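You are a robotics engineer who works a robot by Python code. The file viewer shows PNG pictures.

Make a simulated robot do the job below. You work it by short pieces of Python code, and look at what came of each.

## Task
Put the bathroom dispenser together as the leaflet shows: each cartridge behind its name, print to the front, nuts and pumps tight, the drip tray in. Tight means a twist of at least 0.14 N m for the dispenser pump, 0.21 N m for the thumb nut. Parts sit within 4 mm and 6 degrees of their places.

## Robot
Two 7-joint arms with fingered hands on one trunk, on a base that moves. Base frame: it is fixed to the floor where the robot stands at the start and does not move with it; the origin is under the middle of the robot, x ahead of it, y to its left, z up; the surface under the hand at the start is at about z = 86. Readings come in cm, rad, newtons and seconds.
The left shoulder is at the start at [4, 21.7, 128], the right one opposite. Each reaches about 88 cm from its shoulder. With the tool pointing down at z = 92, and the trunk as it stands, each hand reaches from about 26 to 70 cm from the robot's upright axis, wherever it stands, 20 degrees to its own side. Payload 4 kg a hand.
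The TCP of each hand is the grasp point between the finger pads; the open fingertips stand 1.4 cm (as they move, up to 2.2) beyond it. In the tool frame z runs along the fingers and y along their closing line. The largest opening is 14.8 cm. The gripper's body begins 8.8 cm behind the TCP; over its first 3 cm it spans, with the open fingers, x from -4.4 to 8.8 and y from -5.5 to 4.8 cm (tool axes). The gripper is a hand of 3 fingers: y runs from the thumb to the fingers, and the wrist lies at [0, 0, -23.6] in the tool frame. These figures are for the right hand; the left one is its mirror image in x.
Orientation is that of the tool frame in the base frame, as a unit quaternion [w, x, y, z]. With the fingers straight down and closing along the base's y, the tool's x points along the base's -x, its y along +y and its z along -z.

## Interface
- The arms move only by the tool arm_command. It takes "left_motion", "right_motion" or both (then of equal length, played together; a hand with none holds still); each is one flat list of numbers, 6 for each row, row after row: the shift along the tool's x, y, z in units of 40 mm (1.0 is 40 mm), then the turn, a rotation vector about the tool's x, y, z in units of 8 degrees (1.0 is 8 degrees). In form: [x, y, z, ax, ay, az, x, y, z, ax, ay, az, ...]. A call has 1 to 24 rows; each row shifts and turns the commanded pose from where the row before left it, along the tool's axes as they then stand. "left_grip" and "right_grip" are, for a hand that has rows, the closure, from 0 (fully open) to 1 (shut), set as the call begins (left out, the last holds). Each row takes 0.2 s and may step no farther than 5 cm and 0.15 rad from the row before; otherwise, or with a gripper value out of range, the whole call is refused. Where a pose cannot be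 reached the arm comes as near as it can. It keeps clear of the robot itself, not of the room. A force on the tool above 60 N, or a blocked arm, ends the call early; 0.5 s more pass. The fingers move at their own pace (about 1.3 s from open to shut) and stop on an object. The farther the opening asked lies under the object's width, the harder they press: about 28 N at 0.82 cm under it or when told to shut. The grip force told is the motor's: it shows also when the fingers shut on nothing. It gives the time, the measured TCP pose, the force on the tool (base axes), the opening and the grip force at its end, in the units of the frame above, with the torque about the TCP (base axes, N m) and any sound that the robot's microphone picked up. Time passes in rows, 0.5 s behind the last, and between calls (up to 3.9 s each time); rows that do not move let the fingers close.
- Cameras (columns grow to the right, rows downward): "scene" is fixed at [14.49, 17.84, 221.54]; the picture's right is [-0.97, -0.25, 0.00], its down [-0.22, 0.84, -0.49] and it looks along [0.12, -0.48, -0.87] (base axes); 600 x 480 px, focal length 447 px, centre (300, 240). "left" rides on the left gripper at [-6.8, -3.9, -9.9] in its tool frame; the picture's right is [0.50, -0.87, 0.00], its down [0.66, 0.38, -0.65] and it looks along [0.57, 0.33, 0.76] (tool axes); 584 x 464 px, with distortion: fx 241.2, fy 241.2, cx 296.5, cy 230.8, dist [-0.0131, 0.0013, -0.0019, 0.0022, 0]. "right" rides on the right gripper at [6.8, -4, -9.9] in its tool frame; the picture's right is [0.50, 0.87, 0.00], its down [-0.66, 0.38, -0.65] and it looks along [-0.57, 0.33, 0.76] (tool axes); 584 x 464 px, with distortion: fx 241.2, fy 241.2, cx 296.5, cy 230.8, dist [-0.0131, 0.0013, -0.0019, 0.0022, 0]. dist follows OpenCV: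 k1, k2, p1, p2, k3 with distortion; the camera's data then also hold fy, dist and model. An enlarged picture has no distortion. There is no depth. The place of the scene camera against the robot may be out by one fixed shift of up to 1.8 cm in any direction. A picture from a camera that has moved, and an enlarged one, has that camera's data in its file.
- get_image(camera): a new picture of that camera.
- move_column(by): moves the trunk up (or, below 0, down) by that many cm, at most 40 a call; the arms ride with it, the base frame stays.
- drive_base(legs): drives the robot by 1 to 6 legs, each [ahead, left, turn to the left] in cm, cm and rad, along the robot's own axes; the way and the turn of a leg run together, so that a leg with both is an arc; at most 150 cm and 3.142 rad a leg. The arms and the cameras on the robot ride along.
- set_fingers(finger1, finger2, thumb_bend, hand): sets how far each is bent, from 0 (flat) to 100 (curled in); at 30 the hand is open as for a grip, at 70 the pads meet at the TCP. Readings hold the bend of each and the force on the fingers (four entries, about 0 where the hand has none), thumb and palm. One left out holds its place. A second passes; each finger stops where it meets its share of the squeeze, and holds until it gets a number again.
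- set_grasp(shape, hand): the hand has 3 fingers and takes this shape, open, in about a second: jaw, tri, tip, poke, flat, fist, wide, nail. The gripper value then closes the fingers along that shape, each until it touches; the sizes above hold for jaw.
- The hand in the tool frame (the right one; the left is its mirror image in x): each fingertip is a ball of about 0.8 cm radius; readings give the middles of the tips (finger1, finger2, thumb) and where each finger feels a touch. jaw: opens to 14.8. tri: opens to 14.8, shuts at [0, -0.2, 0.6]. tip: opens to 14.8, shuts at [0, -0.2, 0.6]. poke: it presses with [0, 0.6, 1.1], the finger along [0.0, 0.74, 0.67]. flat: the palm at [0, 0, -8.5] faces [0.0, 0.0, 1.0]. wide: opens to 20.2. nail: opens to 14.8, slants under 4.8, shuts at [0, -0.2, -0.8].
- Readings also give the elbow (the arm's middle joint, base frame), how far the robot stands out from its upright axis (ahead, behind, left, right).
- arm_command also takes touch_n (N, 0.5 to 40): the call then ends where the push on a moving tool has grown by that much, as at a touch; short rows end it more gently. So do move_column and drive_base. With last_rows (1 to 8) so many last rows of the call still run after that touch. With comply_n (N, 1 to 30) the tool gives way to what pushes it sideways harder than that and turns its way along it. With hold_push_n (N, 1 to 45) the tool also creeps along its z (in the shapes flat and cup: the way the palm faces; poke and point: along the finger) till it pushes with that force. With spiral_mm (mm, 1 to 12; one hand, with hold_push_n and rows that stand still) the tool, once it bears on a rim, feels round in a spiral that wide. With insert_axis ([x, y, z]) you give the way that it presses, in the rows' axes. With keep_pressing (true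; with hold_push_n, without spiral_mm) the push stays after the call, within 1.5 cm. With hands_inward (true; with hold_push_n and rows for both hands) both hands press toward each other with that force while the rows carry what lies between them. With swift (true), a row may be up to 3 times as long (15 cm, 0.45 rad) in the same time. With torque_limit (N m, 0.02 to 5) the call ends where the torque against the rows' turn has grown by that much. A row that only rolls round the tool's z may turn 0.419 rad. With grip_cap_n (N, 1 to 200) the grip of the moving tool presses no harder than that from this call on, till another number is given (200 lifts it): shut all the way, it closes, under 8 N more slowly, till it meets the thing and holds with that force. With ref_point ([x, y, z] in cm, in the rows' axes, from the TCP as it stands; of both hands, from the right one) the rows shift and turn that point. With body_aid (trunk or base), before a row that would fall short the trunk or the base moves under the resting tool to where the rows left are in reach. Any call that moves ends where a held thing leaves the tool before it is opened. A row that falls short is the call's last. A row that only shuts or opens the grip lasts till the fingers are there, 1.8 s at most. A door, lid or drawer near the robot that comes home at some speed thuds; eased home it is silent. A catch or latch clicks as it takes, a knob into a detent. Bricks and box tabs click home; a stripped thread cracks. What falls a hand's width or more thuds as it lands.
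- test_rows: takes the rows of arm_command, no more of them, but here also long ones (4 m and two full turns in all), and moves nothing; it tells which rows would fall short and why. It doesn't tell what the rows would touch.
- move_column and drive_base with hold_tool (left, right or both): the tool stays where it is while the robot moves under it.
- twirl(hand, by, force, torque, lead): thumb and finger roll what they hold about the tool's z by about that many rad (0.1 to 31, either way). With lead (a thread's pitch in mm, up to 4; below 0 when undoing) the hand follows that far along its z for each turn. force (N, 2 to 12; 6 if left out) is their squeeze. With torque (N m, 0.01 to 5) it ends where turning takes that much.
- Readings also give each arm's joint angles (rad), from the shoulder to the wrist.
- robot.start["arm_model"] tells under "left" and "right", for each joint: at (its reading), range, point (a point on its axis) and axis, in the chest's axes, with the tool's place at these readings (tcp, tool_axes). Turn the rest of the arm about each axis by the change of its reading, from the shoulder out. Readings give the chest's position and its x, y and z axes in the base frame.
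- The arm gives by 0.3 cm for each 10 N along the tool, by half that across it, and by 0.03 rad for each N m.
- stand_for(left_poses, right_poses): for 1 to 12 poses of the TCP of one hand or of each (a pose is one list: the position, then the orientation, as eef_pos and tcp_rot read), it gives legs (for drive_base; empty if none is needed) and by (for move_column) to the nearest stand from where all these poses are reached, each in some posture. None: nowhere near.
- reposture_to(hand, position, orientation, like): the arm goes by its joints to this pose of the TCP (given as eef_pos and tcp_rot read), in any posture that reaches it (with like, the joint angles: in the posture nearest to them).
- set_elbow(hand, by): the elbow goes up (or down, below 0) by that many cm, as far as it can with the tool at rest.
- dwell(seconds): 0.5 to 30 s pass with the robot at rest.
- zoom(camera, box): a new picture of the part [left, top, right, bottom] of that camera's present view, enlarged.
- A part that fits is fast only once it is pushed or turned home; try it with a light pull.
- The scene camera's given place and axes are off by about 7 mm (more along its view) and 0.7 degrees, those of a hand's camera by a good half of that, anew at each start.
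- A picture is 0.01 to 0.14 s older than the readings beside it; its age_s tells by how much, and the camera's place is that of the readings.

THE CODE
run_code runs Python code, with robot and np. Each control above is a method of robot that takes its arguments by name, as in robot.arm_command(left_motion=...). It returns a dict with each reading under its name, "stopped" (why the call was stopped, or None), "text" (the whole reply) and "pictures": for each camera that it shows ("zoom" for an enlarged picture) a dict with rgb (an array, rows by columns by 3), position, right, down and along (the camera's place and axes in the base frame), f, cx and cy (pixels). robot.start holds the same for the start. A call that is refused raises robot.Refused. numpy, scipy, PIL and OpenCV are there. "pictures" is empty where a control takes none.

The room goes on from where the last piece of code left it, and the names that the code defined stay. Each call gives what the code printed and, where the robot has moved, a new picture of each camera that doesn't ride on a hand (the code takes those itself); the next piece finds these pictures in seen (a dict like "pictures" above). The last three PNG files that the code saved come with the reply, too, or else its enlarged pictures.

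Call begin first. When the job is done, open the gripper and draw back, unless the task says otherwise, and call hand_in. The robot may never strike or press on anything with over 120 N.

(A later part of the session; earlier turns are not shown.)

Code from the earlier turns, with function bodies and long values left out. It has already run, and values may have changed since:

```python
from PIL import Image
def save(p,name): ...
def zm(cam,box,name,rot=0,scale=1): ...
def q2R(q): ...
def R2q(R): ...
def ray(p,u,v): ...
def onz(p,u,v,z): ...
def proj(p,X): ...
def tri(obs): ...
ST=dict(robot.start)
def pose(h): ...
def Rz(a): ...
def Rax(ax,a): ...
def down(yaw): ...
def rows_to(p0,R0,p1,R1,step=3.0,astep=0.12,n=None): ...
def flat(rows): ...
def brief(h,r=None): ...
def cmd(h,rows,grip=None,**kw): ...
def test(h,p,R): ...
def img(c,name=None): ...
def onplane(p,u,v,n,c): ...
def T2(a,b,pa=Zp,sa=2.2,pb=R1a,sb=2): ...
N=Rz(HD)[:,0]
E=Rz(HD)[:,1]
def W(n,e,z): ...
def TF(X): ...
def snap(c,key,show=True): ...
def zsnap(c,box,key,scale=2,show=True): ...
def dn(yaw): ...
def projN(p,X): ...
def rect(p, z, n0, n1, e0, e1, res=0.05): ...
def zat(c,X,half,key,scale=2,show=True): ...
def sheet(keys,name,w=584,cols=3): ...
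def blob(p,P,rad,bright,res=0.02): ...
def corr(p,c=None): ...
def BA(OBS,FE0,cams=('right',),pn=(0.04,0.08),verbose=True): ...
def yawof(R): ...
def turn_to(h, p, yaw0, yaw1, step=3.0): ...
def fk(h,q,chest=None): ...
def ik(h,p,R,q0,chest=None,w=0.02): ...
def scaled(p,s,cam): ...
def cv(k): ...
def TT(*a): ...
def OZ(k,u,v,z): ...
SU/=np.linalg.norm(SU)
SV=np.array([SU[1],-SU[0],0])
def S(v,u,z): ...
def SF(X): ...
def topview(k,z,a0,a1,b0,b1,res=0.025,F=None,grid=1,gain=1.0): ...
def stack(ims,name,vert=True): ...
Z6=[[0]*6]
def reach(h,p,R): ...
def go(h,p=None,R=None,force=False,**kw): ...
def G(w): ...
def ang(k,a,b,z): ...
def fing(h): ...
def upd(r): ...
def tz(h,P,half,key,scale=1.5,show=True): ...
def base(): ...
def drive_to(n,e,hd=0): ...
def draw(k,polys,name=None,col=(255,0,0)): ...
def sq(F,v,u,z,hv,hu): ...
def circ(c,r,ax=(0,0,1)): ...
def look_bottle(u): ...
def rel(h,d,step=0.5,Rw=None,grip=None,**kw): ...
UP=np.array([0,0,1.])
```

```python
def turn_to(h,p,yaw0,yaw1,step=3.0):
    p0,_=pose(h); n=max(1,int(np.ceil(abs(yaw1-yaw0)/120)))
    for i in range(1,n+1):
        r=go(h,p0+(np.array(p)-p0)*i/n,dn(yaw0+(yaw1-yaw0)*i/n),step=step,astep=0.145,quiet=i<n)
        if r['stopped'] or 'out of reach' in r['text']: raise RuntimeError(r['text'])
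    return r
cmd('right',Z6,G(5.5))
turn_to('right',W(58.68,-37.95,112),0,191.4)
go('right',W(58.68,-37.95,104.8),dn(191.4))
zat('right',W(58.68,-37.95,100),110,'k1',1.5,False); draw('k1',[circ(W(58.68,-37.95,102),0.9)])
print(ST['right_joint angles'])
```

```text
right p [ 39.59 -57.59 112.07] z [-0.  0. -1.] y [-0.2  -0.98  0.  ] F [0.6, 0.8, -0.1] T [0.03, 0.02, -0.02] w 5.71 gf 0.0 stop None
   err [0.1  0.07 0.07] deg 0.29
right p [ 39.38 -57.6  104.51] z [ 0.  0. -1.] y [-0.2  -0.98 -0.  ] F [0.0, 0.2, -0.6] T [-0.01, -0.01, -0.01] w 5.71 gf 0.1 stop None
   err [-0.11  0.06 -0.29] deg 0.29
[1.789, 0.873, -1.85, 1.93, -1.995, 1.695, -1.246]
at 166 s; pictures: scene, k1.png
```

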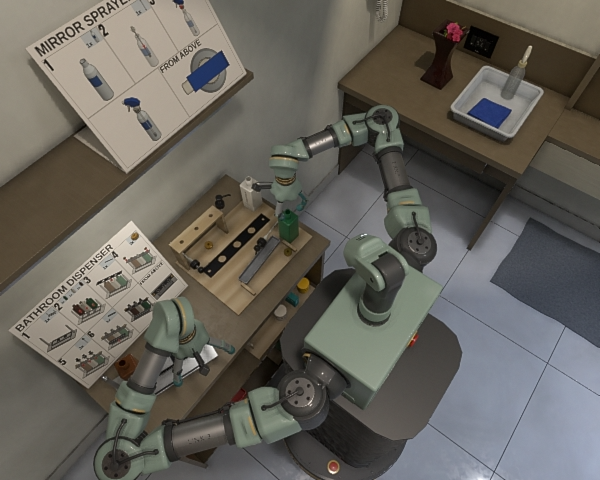

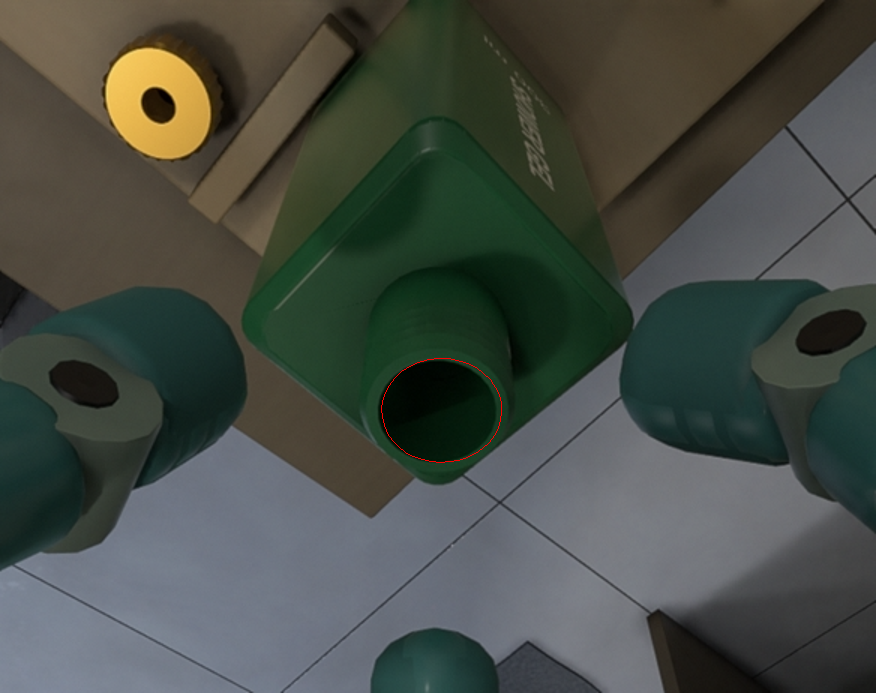

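```python
def grab_neck(X,yaw):
    r=go('right',W(X[0],X[1],101.6),dn(yaw),step=1,touch_n=4)
    if r['stopped']: raise RuntimeError(r['text'])
    cmd('right',Z6*2,G(3.2)); cmd('right',Z6*4,1.0,grip_cap_n=15); fing('right'); brief('right')
    assert 1.7<ST['right_grip_width']<2.3
    rel('right',UP*3,step=0.8)
X=OZ('k1',437,411,102); print(X)
grab_neck(X,191.4)
go('right',W(X[0],X[1],119),dn(191.4),step=2)
turn_to('right',W(56,-26,120),191.4,-3.4)
drive_to(12,16)
go('right',S(0,-7.4,118),dn(-3.4))
go('right',S(0,-7.4,104.2),dn(-3.4),step=2)
go('left',W(45,30,103),dn(180))
look_bottle(-7.4)
```

```text
[ 58.65 -37.88 102.  ]
right p [ 39.46 -57.68 101.87] z [-0.   -0.01 -1.  ] y [-0.19 -0.98  0.01] F [-0.5, 0.2, 0.2] T [0.01, 0.0, 0.02] w 5.71 gf 0.1 stop None
   err [-0.03 -0.1   0.27] deg 0.44
{'bend': [65.0, 66.0, 65.0], 'finger forces': [11.3, 8.8, 0.1, 0.0, 10.1, 0.1], 'fingertips': [[1.49, 0.87, 0.62], [-1.26, 0.7, 0.63], [-0.01, -1.63, 0.54]], 'touch': [[1.08, 0.57, 0.56], [-0.73, 0.58, 0.64], [0.14, -1.11, 0.56]]}
right p [ 39.45 -57.66 101.83] z [-0. -0. -1.] y [-0.19 -0.98  0.  ] F [0.2, -0.3, 0.9] T [-0.01, 0.02, -0.01] w 1.76 gf 10.5 stop None
right S [ 15.28 -56.49 104.86] T [ 58.73 -37.94 104.86] moved [ 0.09 -0.01  3.03] F [-0.2, -0.5, -0.5] stop None
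right p [ 39.55 -57.51 119.  ] z [-0.  0. -1.] y [-0.2  -0.98 -0.  ] F [-0.3, 0.6, 0.1] T [-0.01, 0.02, 0.01] w 1.76 gf 10.8 stop None
   err [0.06 0.07 0.  ] deg 0.17
right p [ 41.86 -45.75 119.87] z [ 0.01 -0.   -1.  ] y [ 0.44  0.9  -0.  ] F [0.3, 0.3, 0.4] T [0.02, 0.01, -0.01] w 1.87 gf 11.9 stop None
   err [ 0.23 -0.15 -0.13] deg 0.36
base [12.1  16.02  0.01] None [49.7, 27.6, 58.2, 46.0]
right p [ 60.31 -10.46 118.06] z [ 0.01 -0.   -1.  ] y [ 0.44  0.9  -0.  ] F [1.0, 0.4, 0.5] T [0.01, -0.01, 0.01] w 1.86 gf 13.5 stop None
   err [0.12 0.13 0.06] deg 0.41
right p [ 59.93 -10.76 104.23] z [ 0.  0. -1.] y [0.44 0.9  0.  ] F [-0.2, 0.0, 0.2] T [-0.02, 0.0, -0.03] w 1.83 gf 14.2 stop None
   err [-0.26 -0.17  0.03] deg 0.14
left p [ 53.09  10.24 102.95] z [-0.  0. -1.] y [-0.38 -0.92  0.  ] F [0.1, 0.4, 0.0] T [-0.03, 0.0, -0.04] w 14.81 gf 0.1 stop None
   err [-0.   -0.07 -0.05] deg 0.25
tcp [ -0.12  -7.72 104.26]
at 190 s; pictures: scene, vright.png, vleft.png
```

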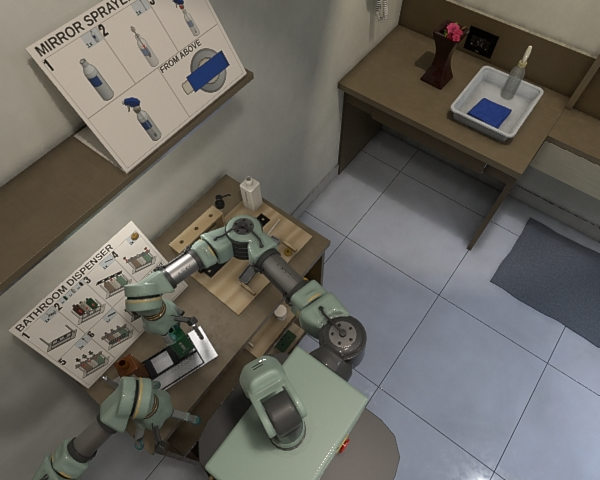

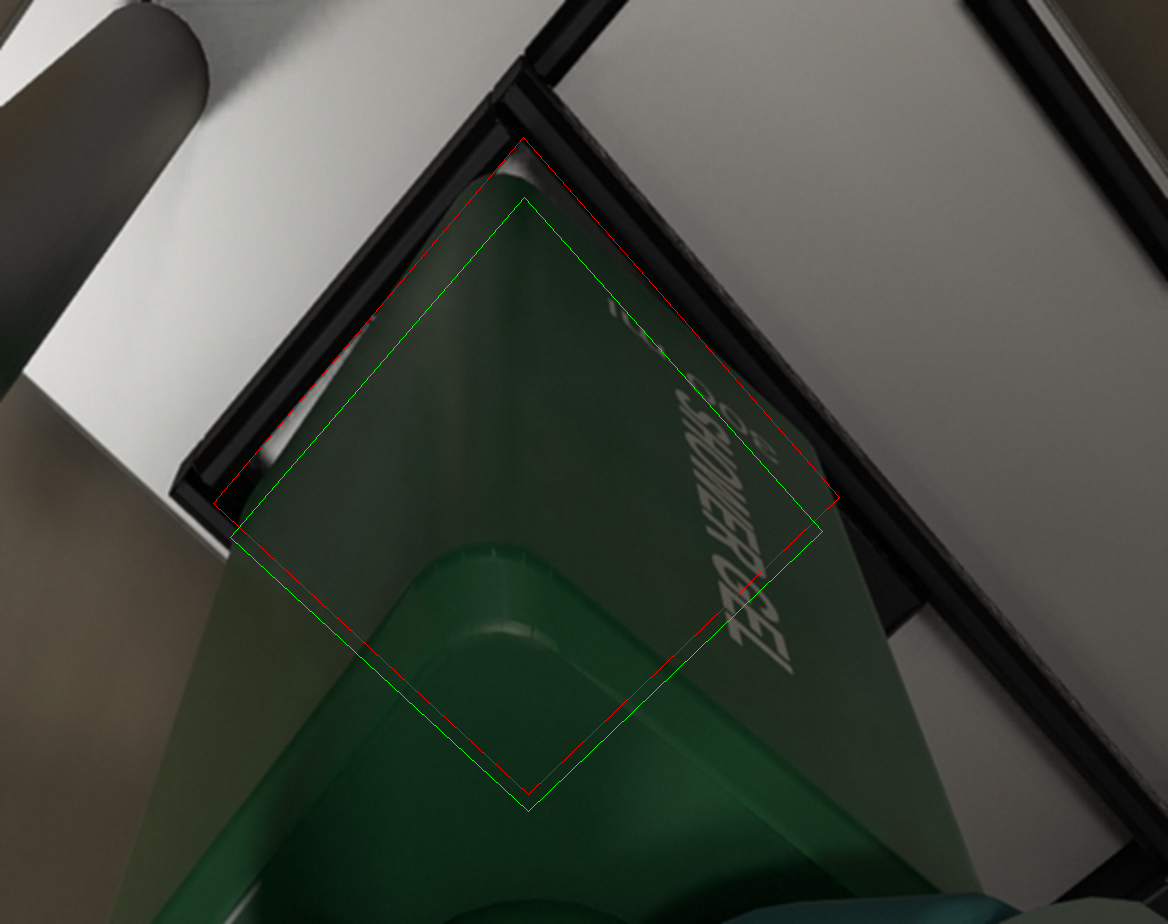

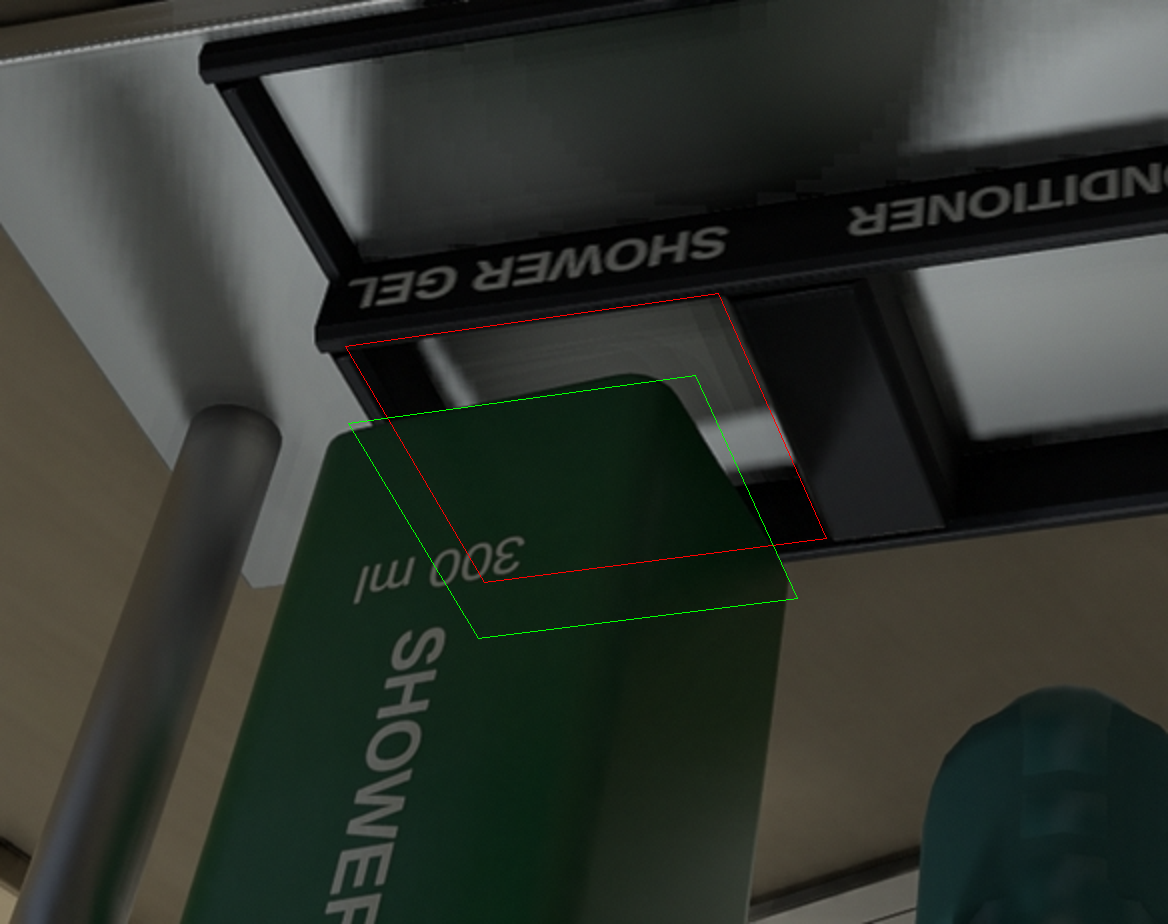

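```python
def SZ(k,u,v,z): return SF(onz(cv(k),u,v,z))
def edge(k,a,b,z):
    A=SZ(k,*a,z);B=SZ(k,*b,z); d=B-A; return A[:2],B[:2],round(float(np.degrees(np.arctan2(d[1],d[0]))),1)
zb=104.26-14.93+0.25
print(edge('vleft',(355,429),(615,376),zb)); print(edge('vleft',(680,398),(735,484),zb))
print(edge('vright',(272,462),(372,322),zb)); print(edge('vright',(545,193),(790,418),zb))
print(edge('vright',(200,835),(410,590),zb+12)); print(edge('vright',(570,572),(900,855),zb+12))
print(yawof(pose('right')[1]))
```

```text
(array([-2.29, -9.9 ]), array([-2.63, -6.01]), 94.9)
(array([-2.03, -5.28]), array([-0.12, -5.08]), 6.1)
(array([  1.52, -10.09]), array([ -0.42, -10.25]), -175.3)
(array([-2.68, -9.76]), array([-3.04, -6.13]), 95.8)
(array([  0.19, -10.36]), array([ -2.01, -10.46]), -177.6)
(array([-2.78, -9.83]), array([-3.02, -6.89]), 94.6)
-3.538289266900037
at 190 s; pictures: none, as the robot has not moved
```

```python
rel('right',SV*0.33+SU*0.28-UP*0.3,Rw=Rz(-5.2))
def look_bottle(u,dz=14.6):
    t=SF(pose('right')[0]); print('tcp',t)
    for c in ['right','left']:
        zat(c,S(-1,u,89.5),55 if c=='left' else 70,'v'+c,1.4,False)
        draw('v'+c,[sq(S,0,u,88.4,2.75,2.75),(sq(S,0,u,t[2]-dz,2.5,2.5),(0,255,0))],'_'+c+'.jpg')
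    stack([Image.open('_right.jpg'),Image.open('_left.jpg')],'v.png',False)
look_bottle(-7.4,14.7)
```

```text
right S [  0.18  -7.45 103.95] T [ 59.77  13.35 103.95] moved [ 0.4   0.   -0.31] F [0.2, 0.4, 0.4] stop None
tcp [  0.18  -7.45 103.95]
at 191 s; pictures: scene, v.png
```

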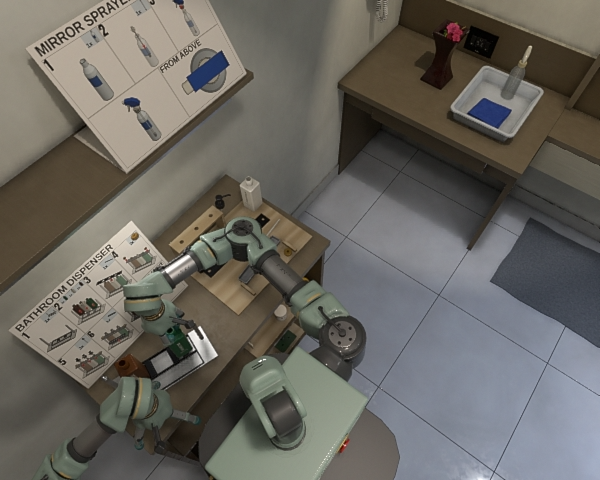

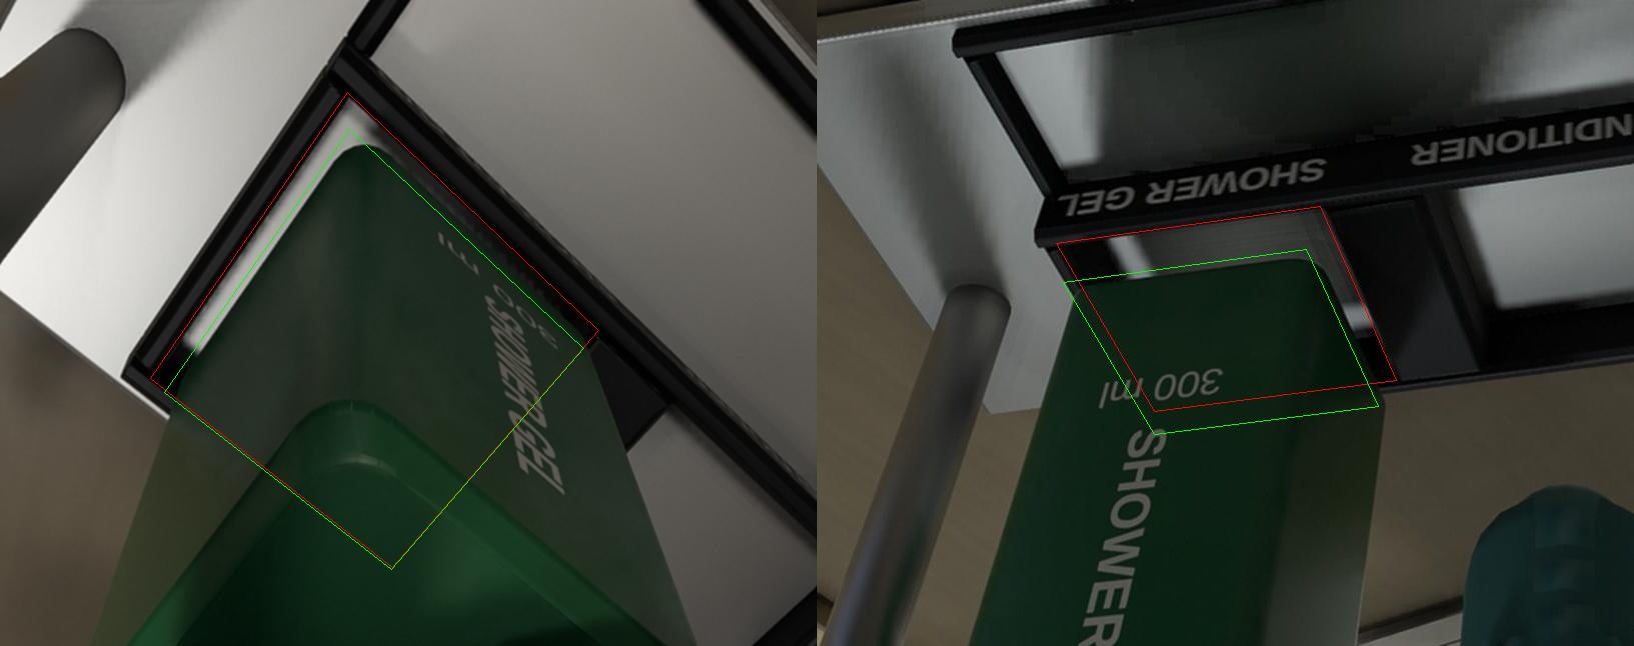

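```python
rel('right',-SU*0.08+SV*0.03-UP*0.3)
r=rel('right',-UP*2.4,step=0.2,touch_n=3)
look_bottle(-7.4,14.7)
```

```text
right S [  0.21  -7.43 103.76] T [ 59.81  13.36 103.76] moved [ 0.04  0.   -0.19] F [0.7, 0.0, -0.9] stop None
right S [  0.32  -7.29 101.79] T [ 59.95  13.46 101.79] moved [ 0.17  0.03 -1.97] F [-0.4, -0.3, 1.1] stop stopped in row 12 (right hand): the force on the tool changed by as much as was asked; the commanded pose now lies on the row's line, as far along as the tool got
tcp [  0.32  -7.29 101.79]
at 195 s; pictures: scene, v.png
```

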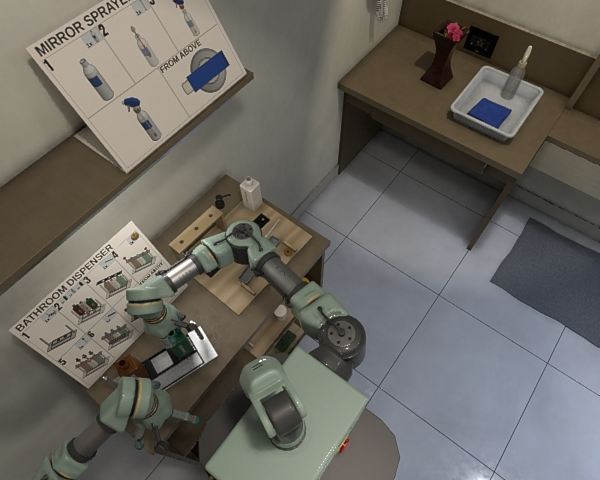

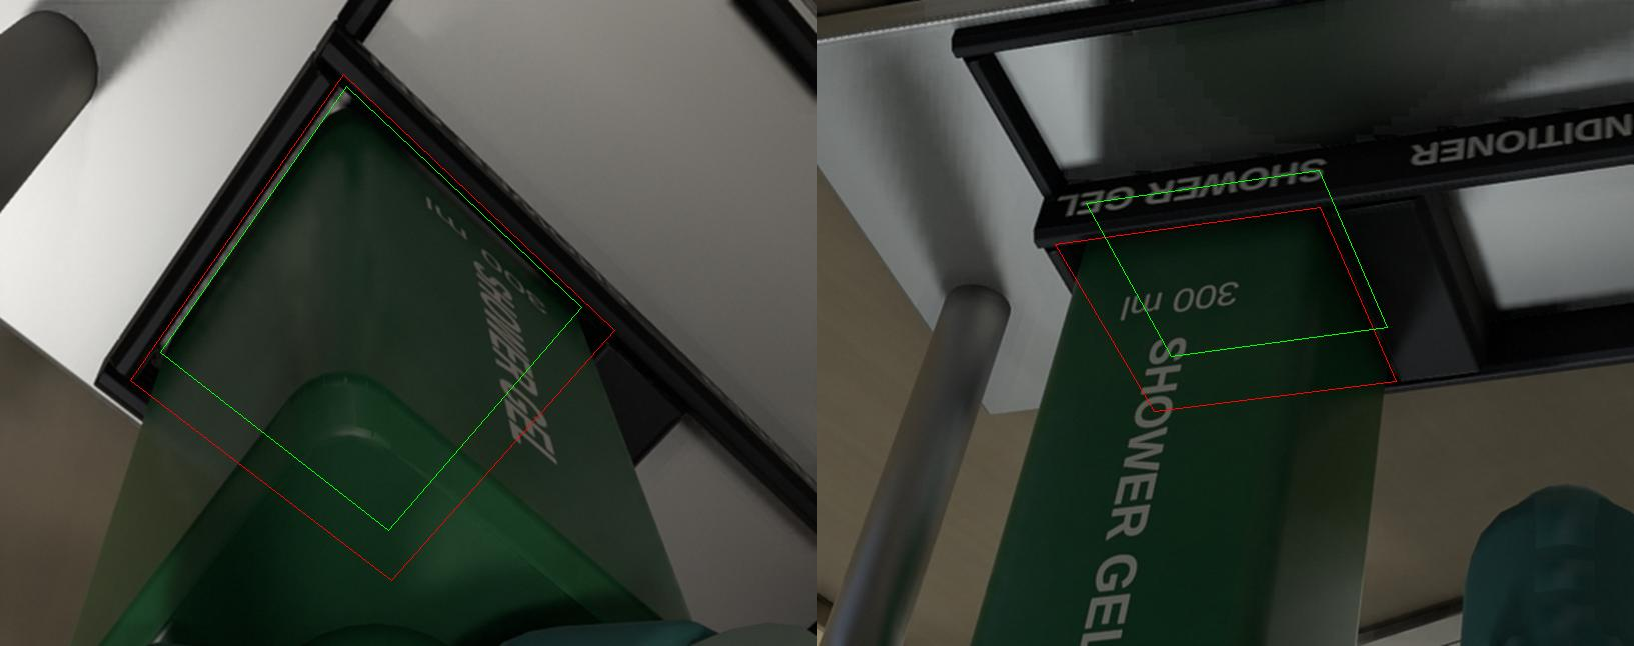

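```python
cmd('right',Z6*3,G(3.6))
rel('right',UP*6,step=1.5)
zat('right',S(0,-7.4,101),90,'n1',1.3,False); draw('n1',[circ(S(0,-7.4,102.1),0.9)])
go('left',W(44,42,113),dn(190))
go('right',W(56,4,112),dn(16.2),grip=G(5.5))
drive_to(13.5,-17)
print(TF(pose('right')[0]),TF(pose('left')[0]))
go('right',W(64,-40.7,105.5),dn(16.2))
print(reach('right',W(77.6,-40.7,101.6),dn(16.2))[1])
zat('right',W(77.6,-40.7,98),90,'k2',1.3,False); draw('k2',[circ(W(77.6,-40.7,102),0.9)])
```

```text
right S [  0.34  -7.29 107.68] T [ 59.97  13.46 107.68] moved [0.06 0.04 5.92] F [-0.8, 0.7, 0.6] stop None
left p [ 56.9   22.09 112.87] z [-0. -0. -1.] y [-0.22 -0.98  0.  ] F [0.4, -0.2, -0.6] T [0.02, 0.01, -0.04] w 14.81 gf 0.2 stop None
   err [ 0.1   0.32 -0.13] deg 0.24
right p [ 53.11 -18.01 112.03] z [ 0.  0. -1.] y [0.12 0.99 0.  ] F [-0.4, -0.2, 0.2] T [-0.02, -0.03, -0.03] w 5.48 gf 0.1 stop None
   err [-0.1  -0.09  0.03] deg 0.19
base [ 13.63 -16.79   0.81] None [49.6, 27.6, 59.0, 45.3]
[ 57.62 -28.71 112.08] [ 45.26   9.51 112.86]
right p [ 43.07 -62.29 105.39] z [-0.  0. -1.] y [0.11 0.99 0.  ] F [-0.1, 0.0, -0.9] T [-0.01, -0.02, -0.01] w 5.48 gf 0.2 stop None
   err [-0.27 -0.04 -0.11] deg 0.50
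every row is in reach
right fingertips at the last pose, as now bent (base frame): [[53.2, -65.6, 101.1], [59.3, -66.3, 101.1], [55.6, -71.2, 101.1]]
at 206 s; pictures: scene, n1.png, k2.png
```

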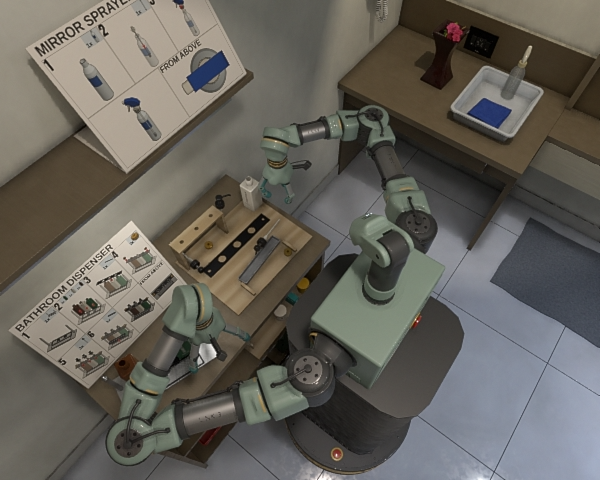

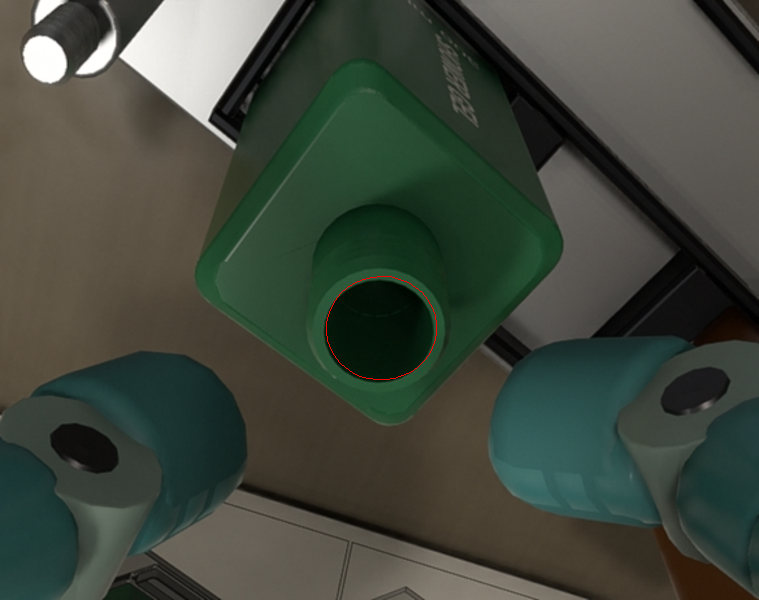

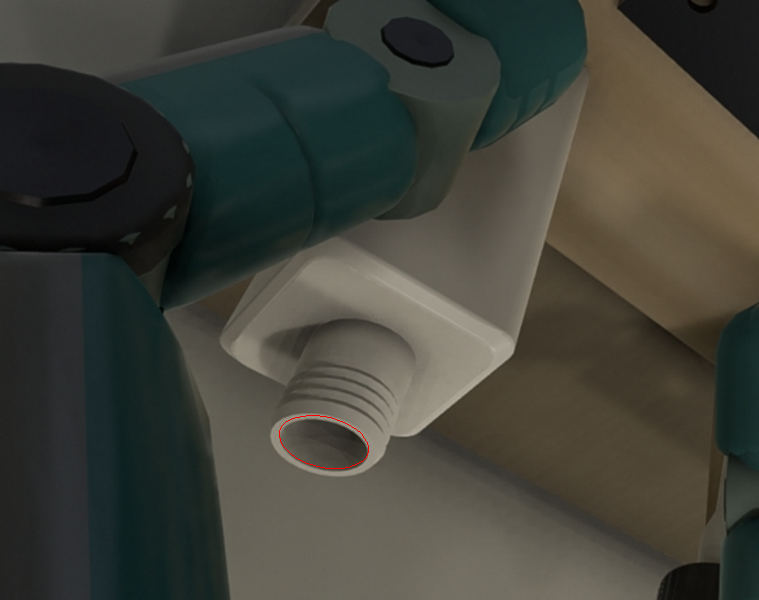

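```python
go('right',W(60,-38,110),Rax(E,-35)@dn(-30)); snap('right','u1')
print(TF(fk('right',ST['right_joint angles'])[2][5]))
zsnap('scene',[230,90,350,210],'u2',1.3)
```

```text
right p [ 41.   -58.35 110.1 ] z [ 0.53 -0.22 -0.82] y [0.71 0.64 0.29] F [-0.1, -0.3, -0.4] T [0.0, 0.03, 0.04] w 5.54 gf 0.1 stop None
   err [ 0.31 -0.14  0.1 ] deg 0.55
[ 46.22 -37.8  129.65]
at 208 s; pictures: scene, u1.png, u2.png
```

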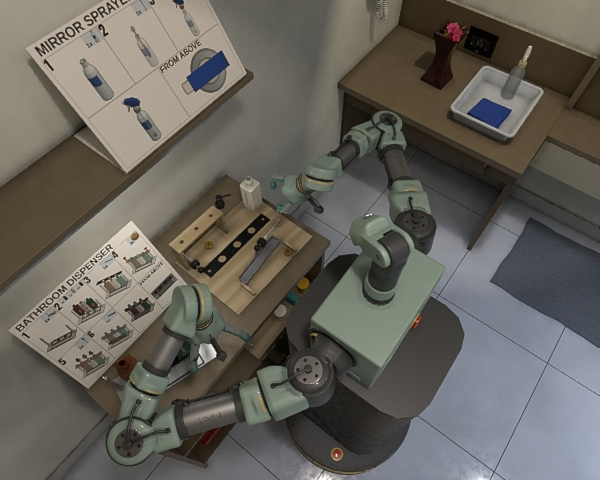

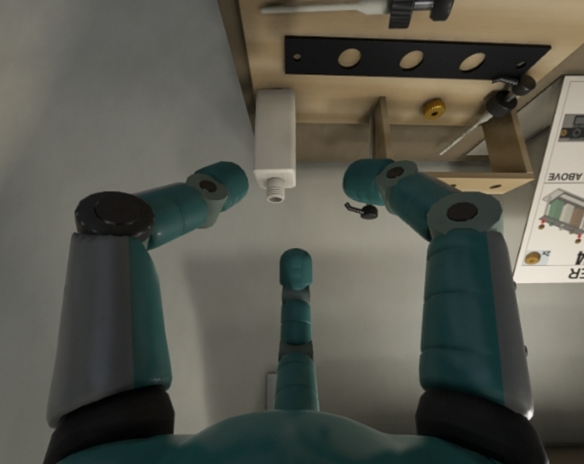

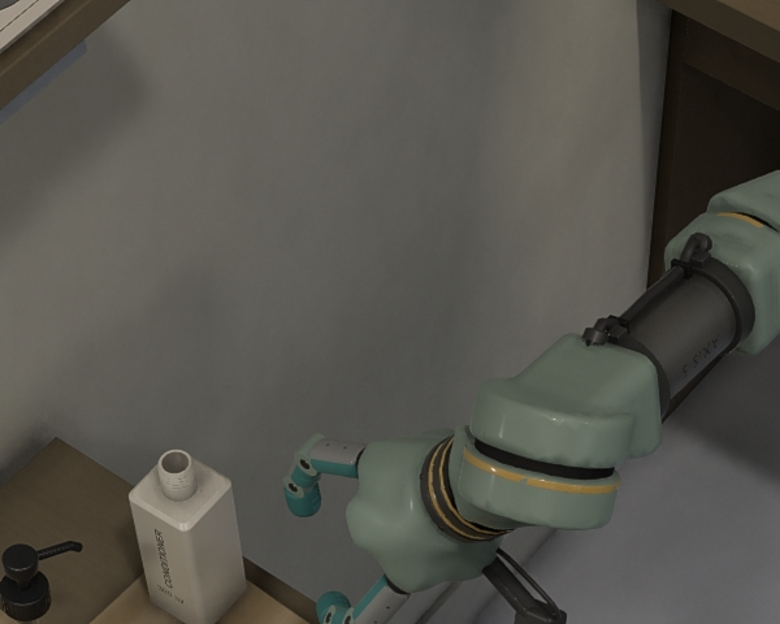

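```python
print(TF(onplane(cv('u1'),270,373,N,96.5)))
go('right',W(62,-30,110),Rax(E,-55)@dn(-30)); snap('right','u3',False)
zat('right',W(85,-42,138),90,'u4',1.5)
```

```text
[ 96.5  -42.99 127.81]
Traceback (most recent call last):
  File "code49", line 3, in <module>
    go('right',W(62,-30,110),Rax(E,-55)@dn(-30)); snap('right','u3',False)
    ~~^^^^^^^^^^^^^^^^^^^^^^^^^^^^^^^^^^^^^^^^^^
  File "code29", line 12, in go
    if not ok: raise RuntimeError(t)
               ^^^^^^^^^^^^^^^^^^^^^
RuntimeError: right hand would fall short: row 1, 2 (row 1: joint 4, 5, 7 at its end (1 is at the shoulder); short by 2.7 cm and 0.122 rad; the last pose is in reach with the trunk moved by 5.0 cm; with body_aid the robot looks for a place from which the rows are in reach)
right fingertips at the last pose, as now bent (base frame): [[46.2, -48.5, 108.1], [47.9, -52.6, 112.5], [43.8, -54.2, 108.1]]
at 208 s; pictures: scene
```

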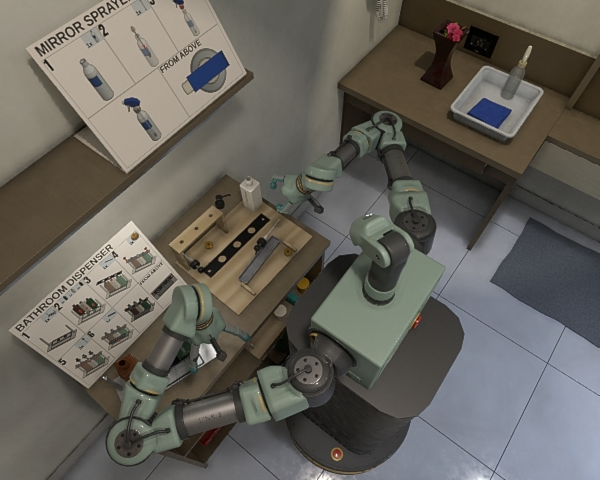

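```python
Rl=Rax(Rz(-52)@E,-40)@dn(158)
go('left',W(52,6,116),Rl); snap('left','u3',False)
zat('left',W(85,-42,134),70,'u4',1.5,False)
draw('u4',[[W(96.5,-42.5,128),W(96.5,-42.5,140.5),W(75.5,-42.5,140.5)],([W(77.6,-40.7,135),W(72,-40.7,135),W(83,-40.7,135)],(0,255,0))])
```

```text
left p [ 50.35 -14.22 115.95] z [ 0.17 -0.62 -0.77] y [-0.73 -0.6   0.32] F [-0.5, 0.3, 0.3] T [-0.02, 0.02, 0.01] w 14.81 gf 0.0 stop None
   err [ 0.06  0.31 -0.05] deg 0.31
at 211 s; pictures: scene, u4.png
```

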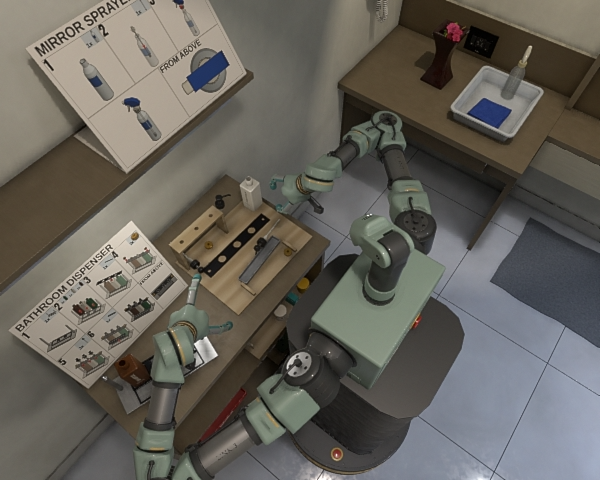

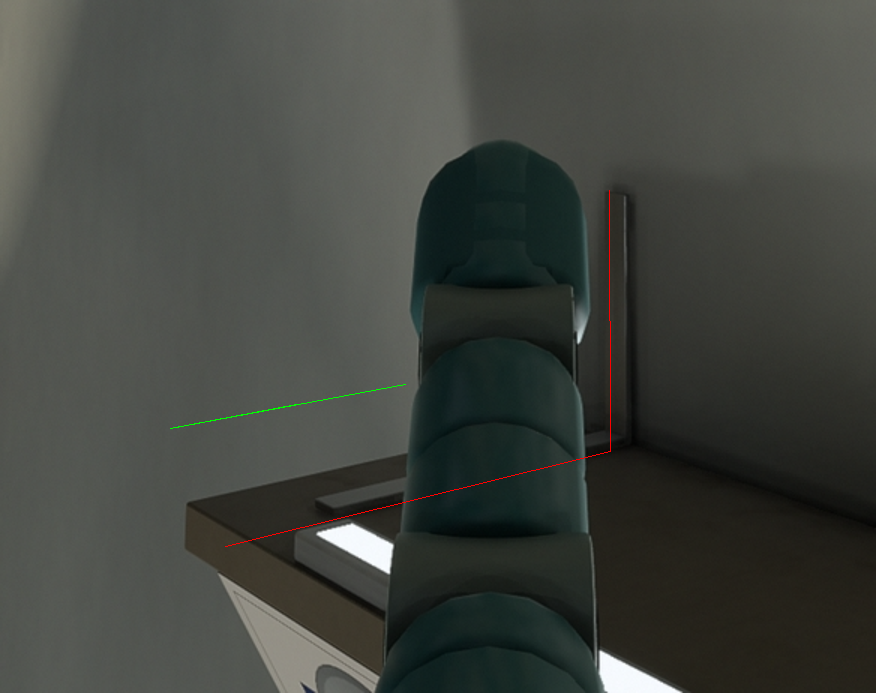

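```python
go('right',W(64,-40.7,105.5),dn(16.2))
go('right',W(68,-40.7,104.7),dn(16.2))
zat('left',W(75,-42,134),70,'u4',1.2,False)
draw('u4',[[W(96.5,-42.5,128),W(96.5,-42.5,139.8),W(75.5,-42.5,139.8)],([W(62,-40.7,135),W(74,-40.7,135)],(0,255,0))])
```

```text
right p [ 43.27 -62.38 105.64] z [-0.  0. -1.] y [ 0.11  0.99 -0.  ] F [0.4, -0.5, -0.6] T [0.0, 0.0, 0.0] w 5.54 gf 0.0 stop None
   err [-0.07 -0.13  0.14] deg 0.14
right p [ 47.02 -63.74 104.58] z [-0.  0. -1.] y [0.11 0.99 0.  ] F [0.7, -0.4, -0.5] T [0.03, 0.0, 0.0] w 5.54 gf 0.1 stop None
   err [-0.01  0.05 -0.12] deg 0.18
at 215 s; pictures: scene, u4.png
```

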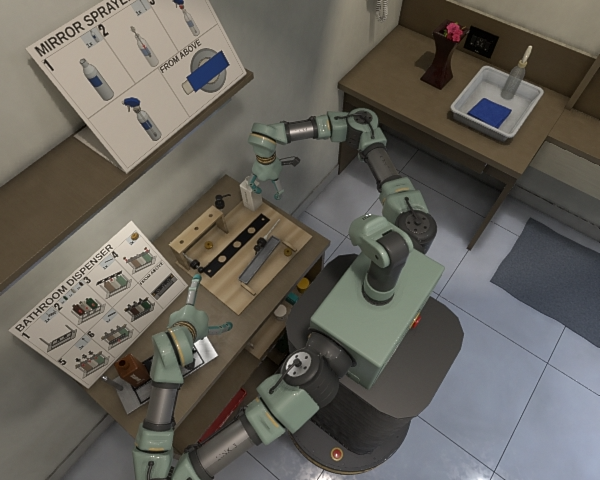

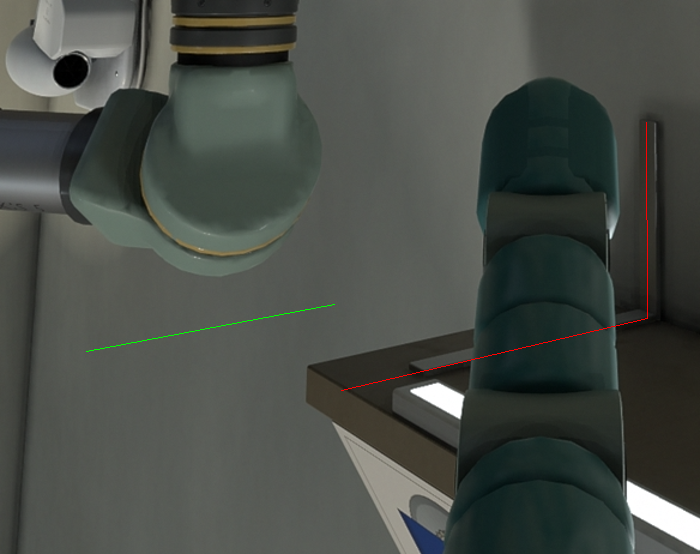

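```python
go('left',W(46,10,113),dn(180))
go('right',W(77.6,-40.7,104.7),dn(16.2))
zat('right',W(77.6,-40.7,100),110,'k1',1.5,False); draw('k1',[circ(W(77.6,-40.7,102),0.9)])
```

```text
left p [ 46.3   -8.51 113.13] z [ 0.  0. -1.] y [-0.39 -0.92 -0.  ] F [0.2, 0.3, -0.2] T [0.03, 0.0, 0.02] w 14.81 gf 0.1 stop None
   err [0.   0.02 0.13] deg 0.33
right p [ 56.09 -67.55 104.78] z [ 0.01 -0.   -1.  ] y [0.11 0.99 0.  ] F [0.4, 0.0, 0.0] T [-0.03, 0.03, -0.02] w 5.54 gf 0.0 stop None
   err [ 0.21 -0.06  0.08] deg 0.35
at 218 s; pictures: scene, k1.png
```

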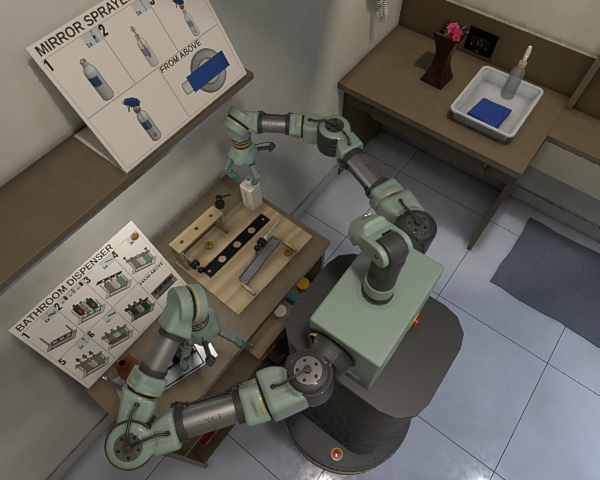

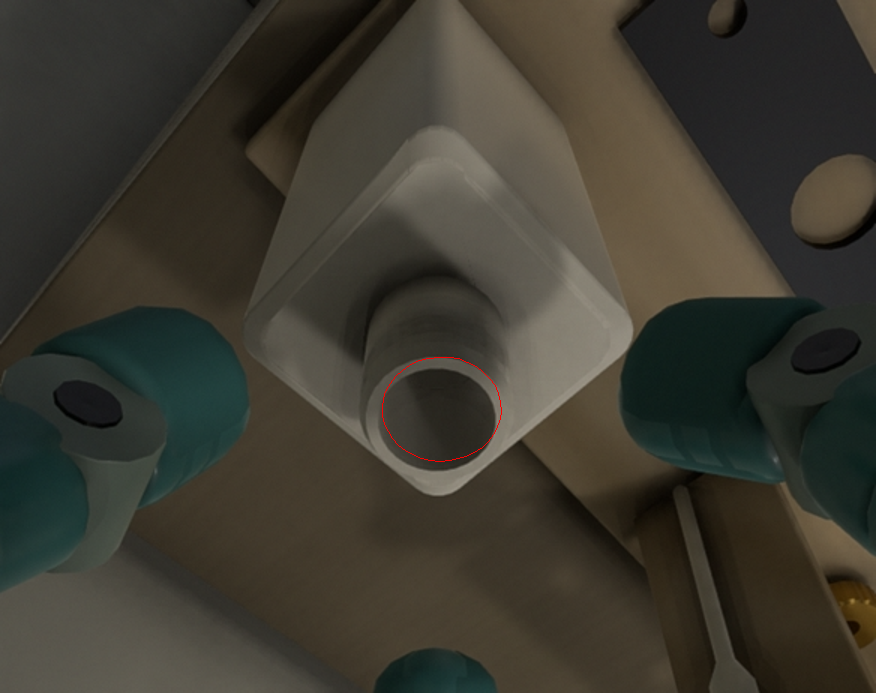

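```python
X=OZ('k1',437,419,102); print(X)
def grab_neck(X,yaw):
    r=go('right',W(X[0],X[1],101.5),dn(yaw),step=1,touch_n=4)
    if r['stopped']: raise RuntimeError(r['text'])
    cmd('right',Z6*2,G(2.9)); cmd('right',Z6*4,1.0,grip_cap_n=15); fing('right'); brief('right')
    assert 1.6<ST['right_grip_width']<2.3
    rel('right',UP*4,step=0.8)
grab_neck(X,16.2)
go('right',W(66,-40.7,106.5),dn(16.2),step=2)
go('right',W(60,-38,120),dn(16.2),step=2)
turn_to('right',W(56,-28,120),16.2,86.7)
drive_to(12,16)
go('right',S(0,0,119),dn(86.7))
go('left',W(45,32,103),dn(180))
go('right',S(0,0,117.6),dn(86.7))
zat('right',S(0,0,102),110,'k1',1.5)
```

```text
[ 77.75 -40.65 102.  ]
right p [ 55.79 -67.43 101.4 ] z [-0.   -0.01 -1.  ] y [ 0.11  0.99 -0.01] F [1.1, 0.2, -0.1] T [0.01, 0.02, -0.01] w 5.54 gf 0.1 stop None
   err [-0.25  0.07 -0.1 ] deg 0.36
{'bend': [66.0, 65.0, 65.0], 'finger forces': [13.7, 13.0, 0.0, 0.1, 14.6, 0.0], 'fingertips': [[1.4, 0.9, 0.52], [-1.51, 0.77, 0.54], [0.06, -1.73, 0.48]], 'touch': [[0.96, 0.47, 0.46], [-1.14, 0.53, 0.49], [-0.01, -1.18, 0.44]]}
right p [ 55.75 -67.4  101.35] z [-0.   -0.01 -1.  ] y [ 0.11  0.99 -0.01] F [-0.5, 0.8, -0.4] T [-0.01, -0.02, 0.01] w 1.93 gf 14.9 stop None
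right S [ 34.09 -53.37 105.62] T [ 77.57 -40.88 105.62] moved [ 0.03 -0.25  4.27] F [-0.3, 0.1, -0.3] stop None
right p [ 45.03 -62.75 106.35] z [-0.  0. -1.] y [0.11 0.99 0.  ] F [0.0, -0.3, -0.9] T [0.03, -0.01, -0.01] w 1.9 gf 14.5 stop None
   err [-0.15  0.27 -0.15] deg 0.27
right p [ 40.76 -58.33 119.95] z [ 0.  0. -1.] y [0.11 0.99 0.  ] F [-0.1, -0.2, -0.7] T [-0.01, 0.02, 0.0] w 1.9 gf 15.5 stop None
   err [ 0.07 -0.12 -0.05] deg 0.18
right p [ 40.93 -47.46 120.07] z [ 0.  0. -1.] y [-0.9   0.44  0.  ] F [0.3, 0.1, 0.5] T [-0.01, -0.02, -0.03] w 1.88 gf 15.3 stop None
   err [ 0.07 -0.02  0.07] deg 0.24
base [12.58 15.71 -0.22] None [48.4, 27.6, 59.2, 44.1]
right p [ 65.02  -4.93 119.1 ] z [-0.  0. -1.] y [-0.9   0.44  0.  ] F [0.0, -0.1, 0.1] T [0.0, -0.02, 0.02] w 1.9 gf 15.7 stop None
   err [-0.02  0.07  0.1 ] deg 0.19
left p [ 53.8   12.35 102.88] z [ 0. -0. -1.] y [-0.39 -0.92 -0.  ] F [0.4, 0.0, 0.1] T [-0.02, -0.02, 0.01] w 14.81 gf 0.1 stop None
   err [-0.06  0.19 -0.12] deg 0.18
right p [ 64.99  -4.99 117.45] z [ 0.  0. -1.] y [-0.9   0.44 -0.  ] F [0.3, -0.4, -0.5] T [0.01, 0.01, 0.01] w 1.94 gf 15.3 stop None
   err [-0.05  0.01 -0.15] deg 0.19
at 239 s; pictures: scene, k1.png
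```

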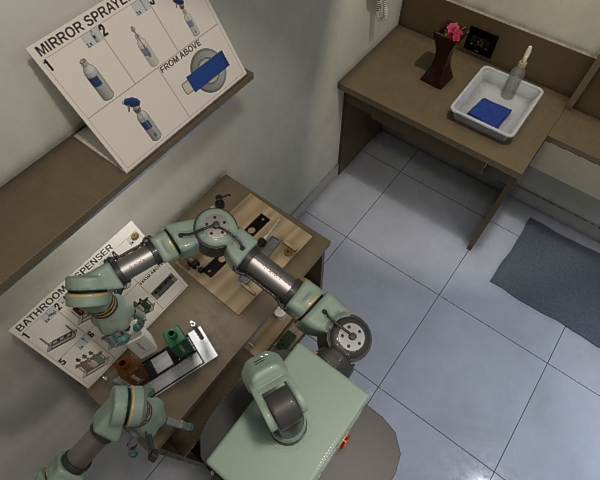

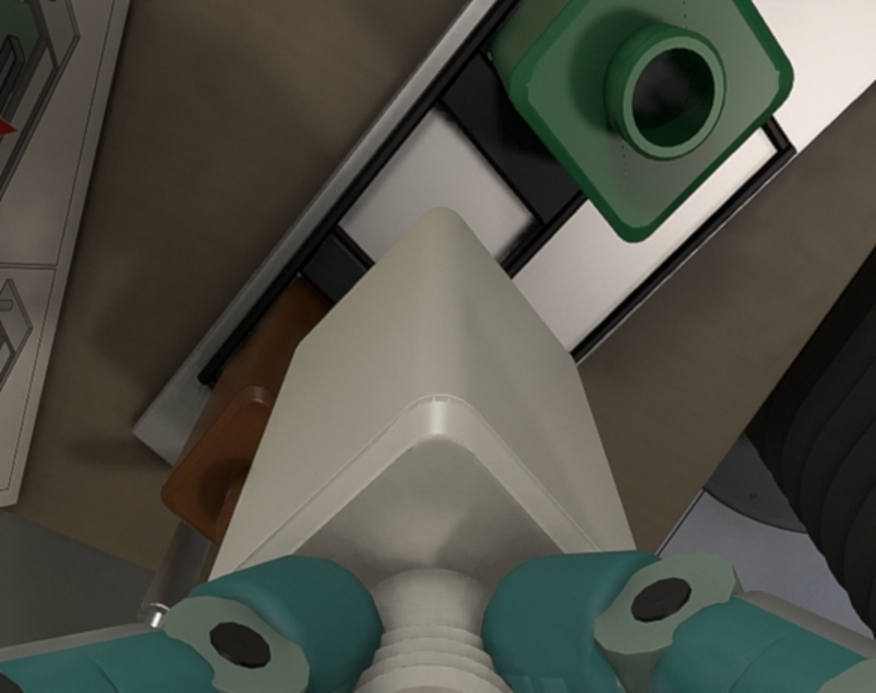

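```python
go('right',S(0,0,104.0),dn(86.7),step=1.5,touch_n=4)
look_bottle(0,14.3)
```

```text
right p [ 64.91  -5.23 104.11] z [-0. -0. -1.] y [-0.9   0.43  0.  ] F [-0.2, 1.2, -1.1] T [0.04, -0.01, -0.03] w 1.94 gf 14.5 stop None
   err [-0.13 -0.23  0.11] deg 0.29
tcp [  0.05  -0.26 104.11]
at 245 s; pictures: scene, v.png
```

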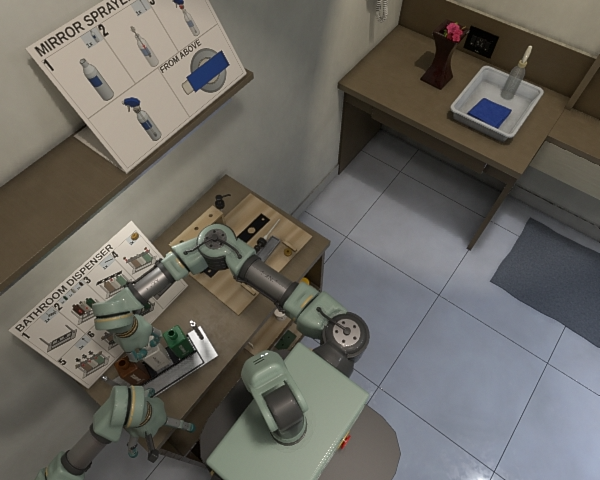

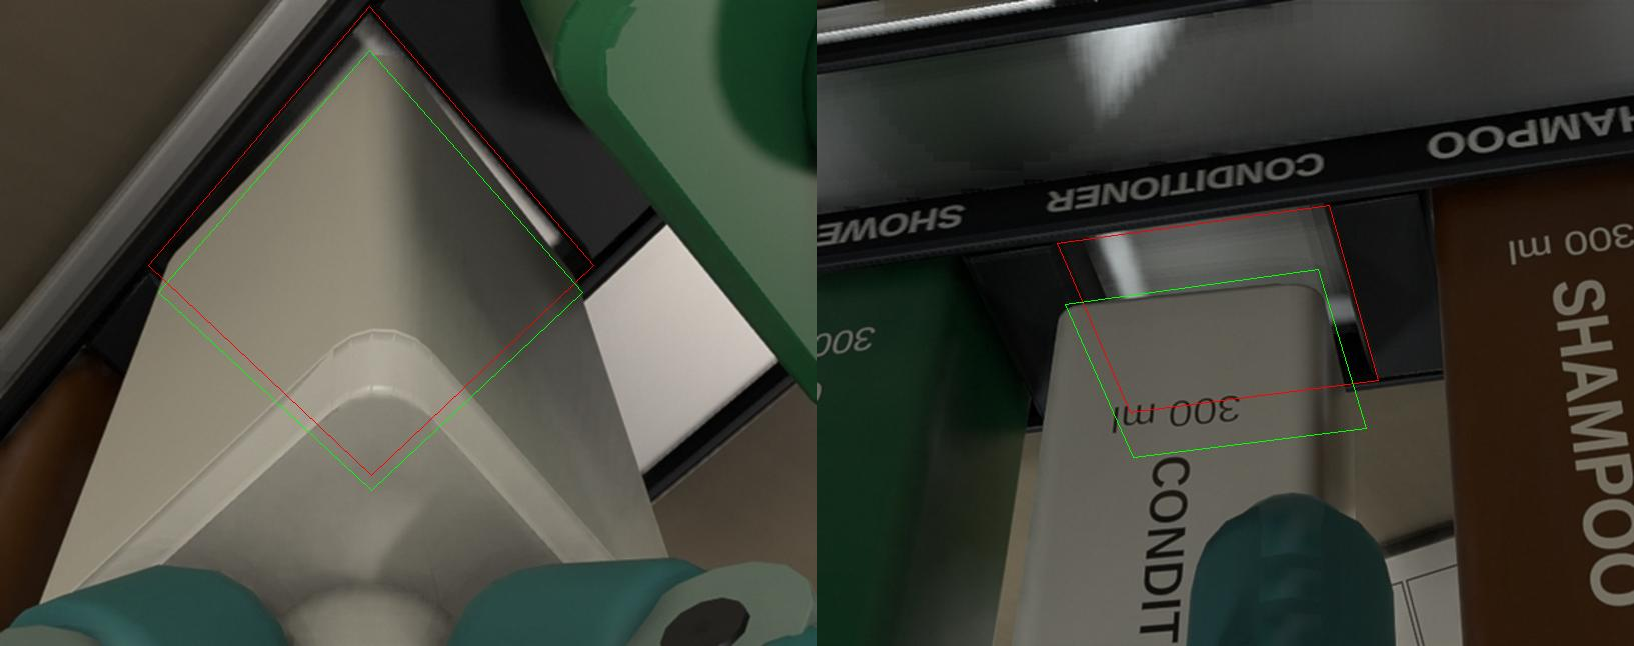

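```python
zb=104.11-14.3
a=edge('vright',(182,245),(345,72),zb); b=edge('vright',(405,66),(550,243),zb); print(a,b)
print(edge('vleft',(1080-817,308),(1290-817,284),zb))
```

```text
(array([2.71, 1.64]), array([ 2.57, -2.04]), -92.3) (array([ 1.98, -2.74]), array([-1.52, -2.63]), 178.3)
(array([-2.33, -2.25]), array([-2.21,  1.88]), 88.3)
at 245 s; pictures: none, as the robot has not moved
```

```python
rel('right',-SV*0.17+SU*0.2-UP*0.6,Rw=Rz(2))
look_bottle(0,14.3)
Image.open('v.png').save('v0.png')
r=rel('right',-UP*2.5,step=0.25,touch_n=3)
look_bottle(0,14.3)
```

```text
right S [ -0.28  -0.13 103.67] T [ 61.62  20.44 103.67] moved [-0.17  0.31 -0.44] F [0.6, -0.2, -0.5] stop None
tcp [ -0.28  -0.13 103.67]
right S [ -0.12   0.02 101.37] T [ 61.82  20.54 101.37] moved [ 0.22  0.01 -2.3 ] F [0.4, -0.2, 0.5] stop stopped in row 10 (right hand): the force on the tool changed by as much as was asked; the commanded pose now lies on the row's line, as far along as the tool got
tcp [ -0.12   0.02 101.37]
at 249 s; pictures: scene, v0.png, v.png
```

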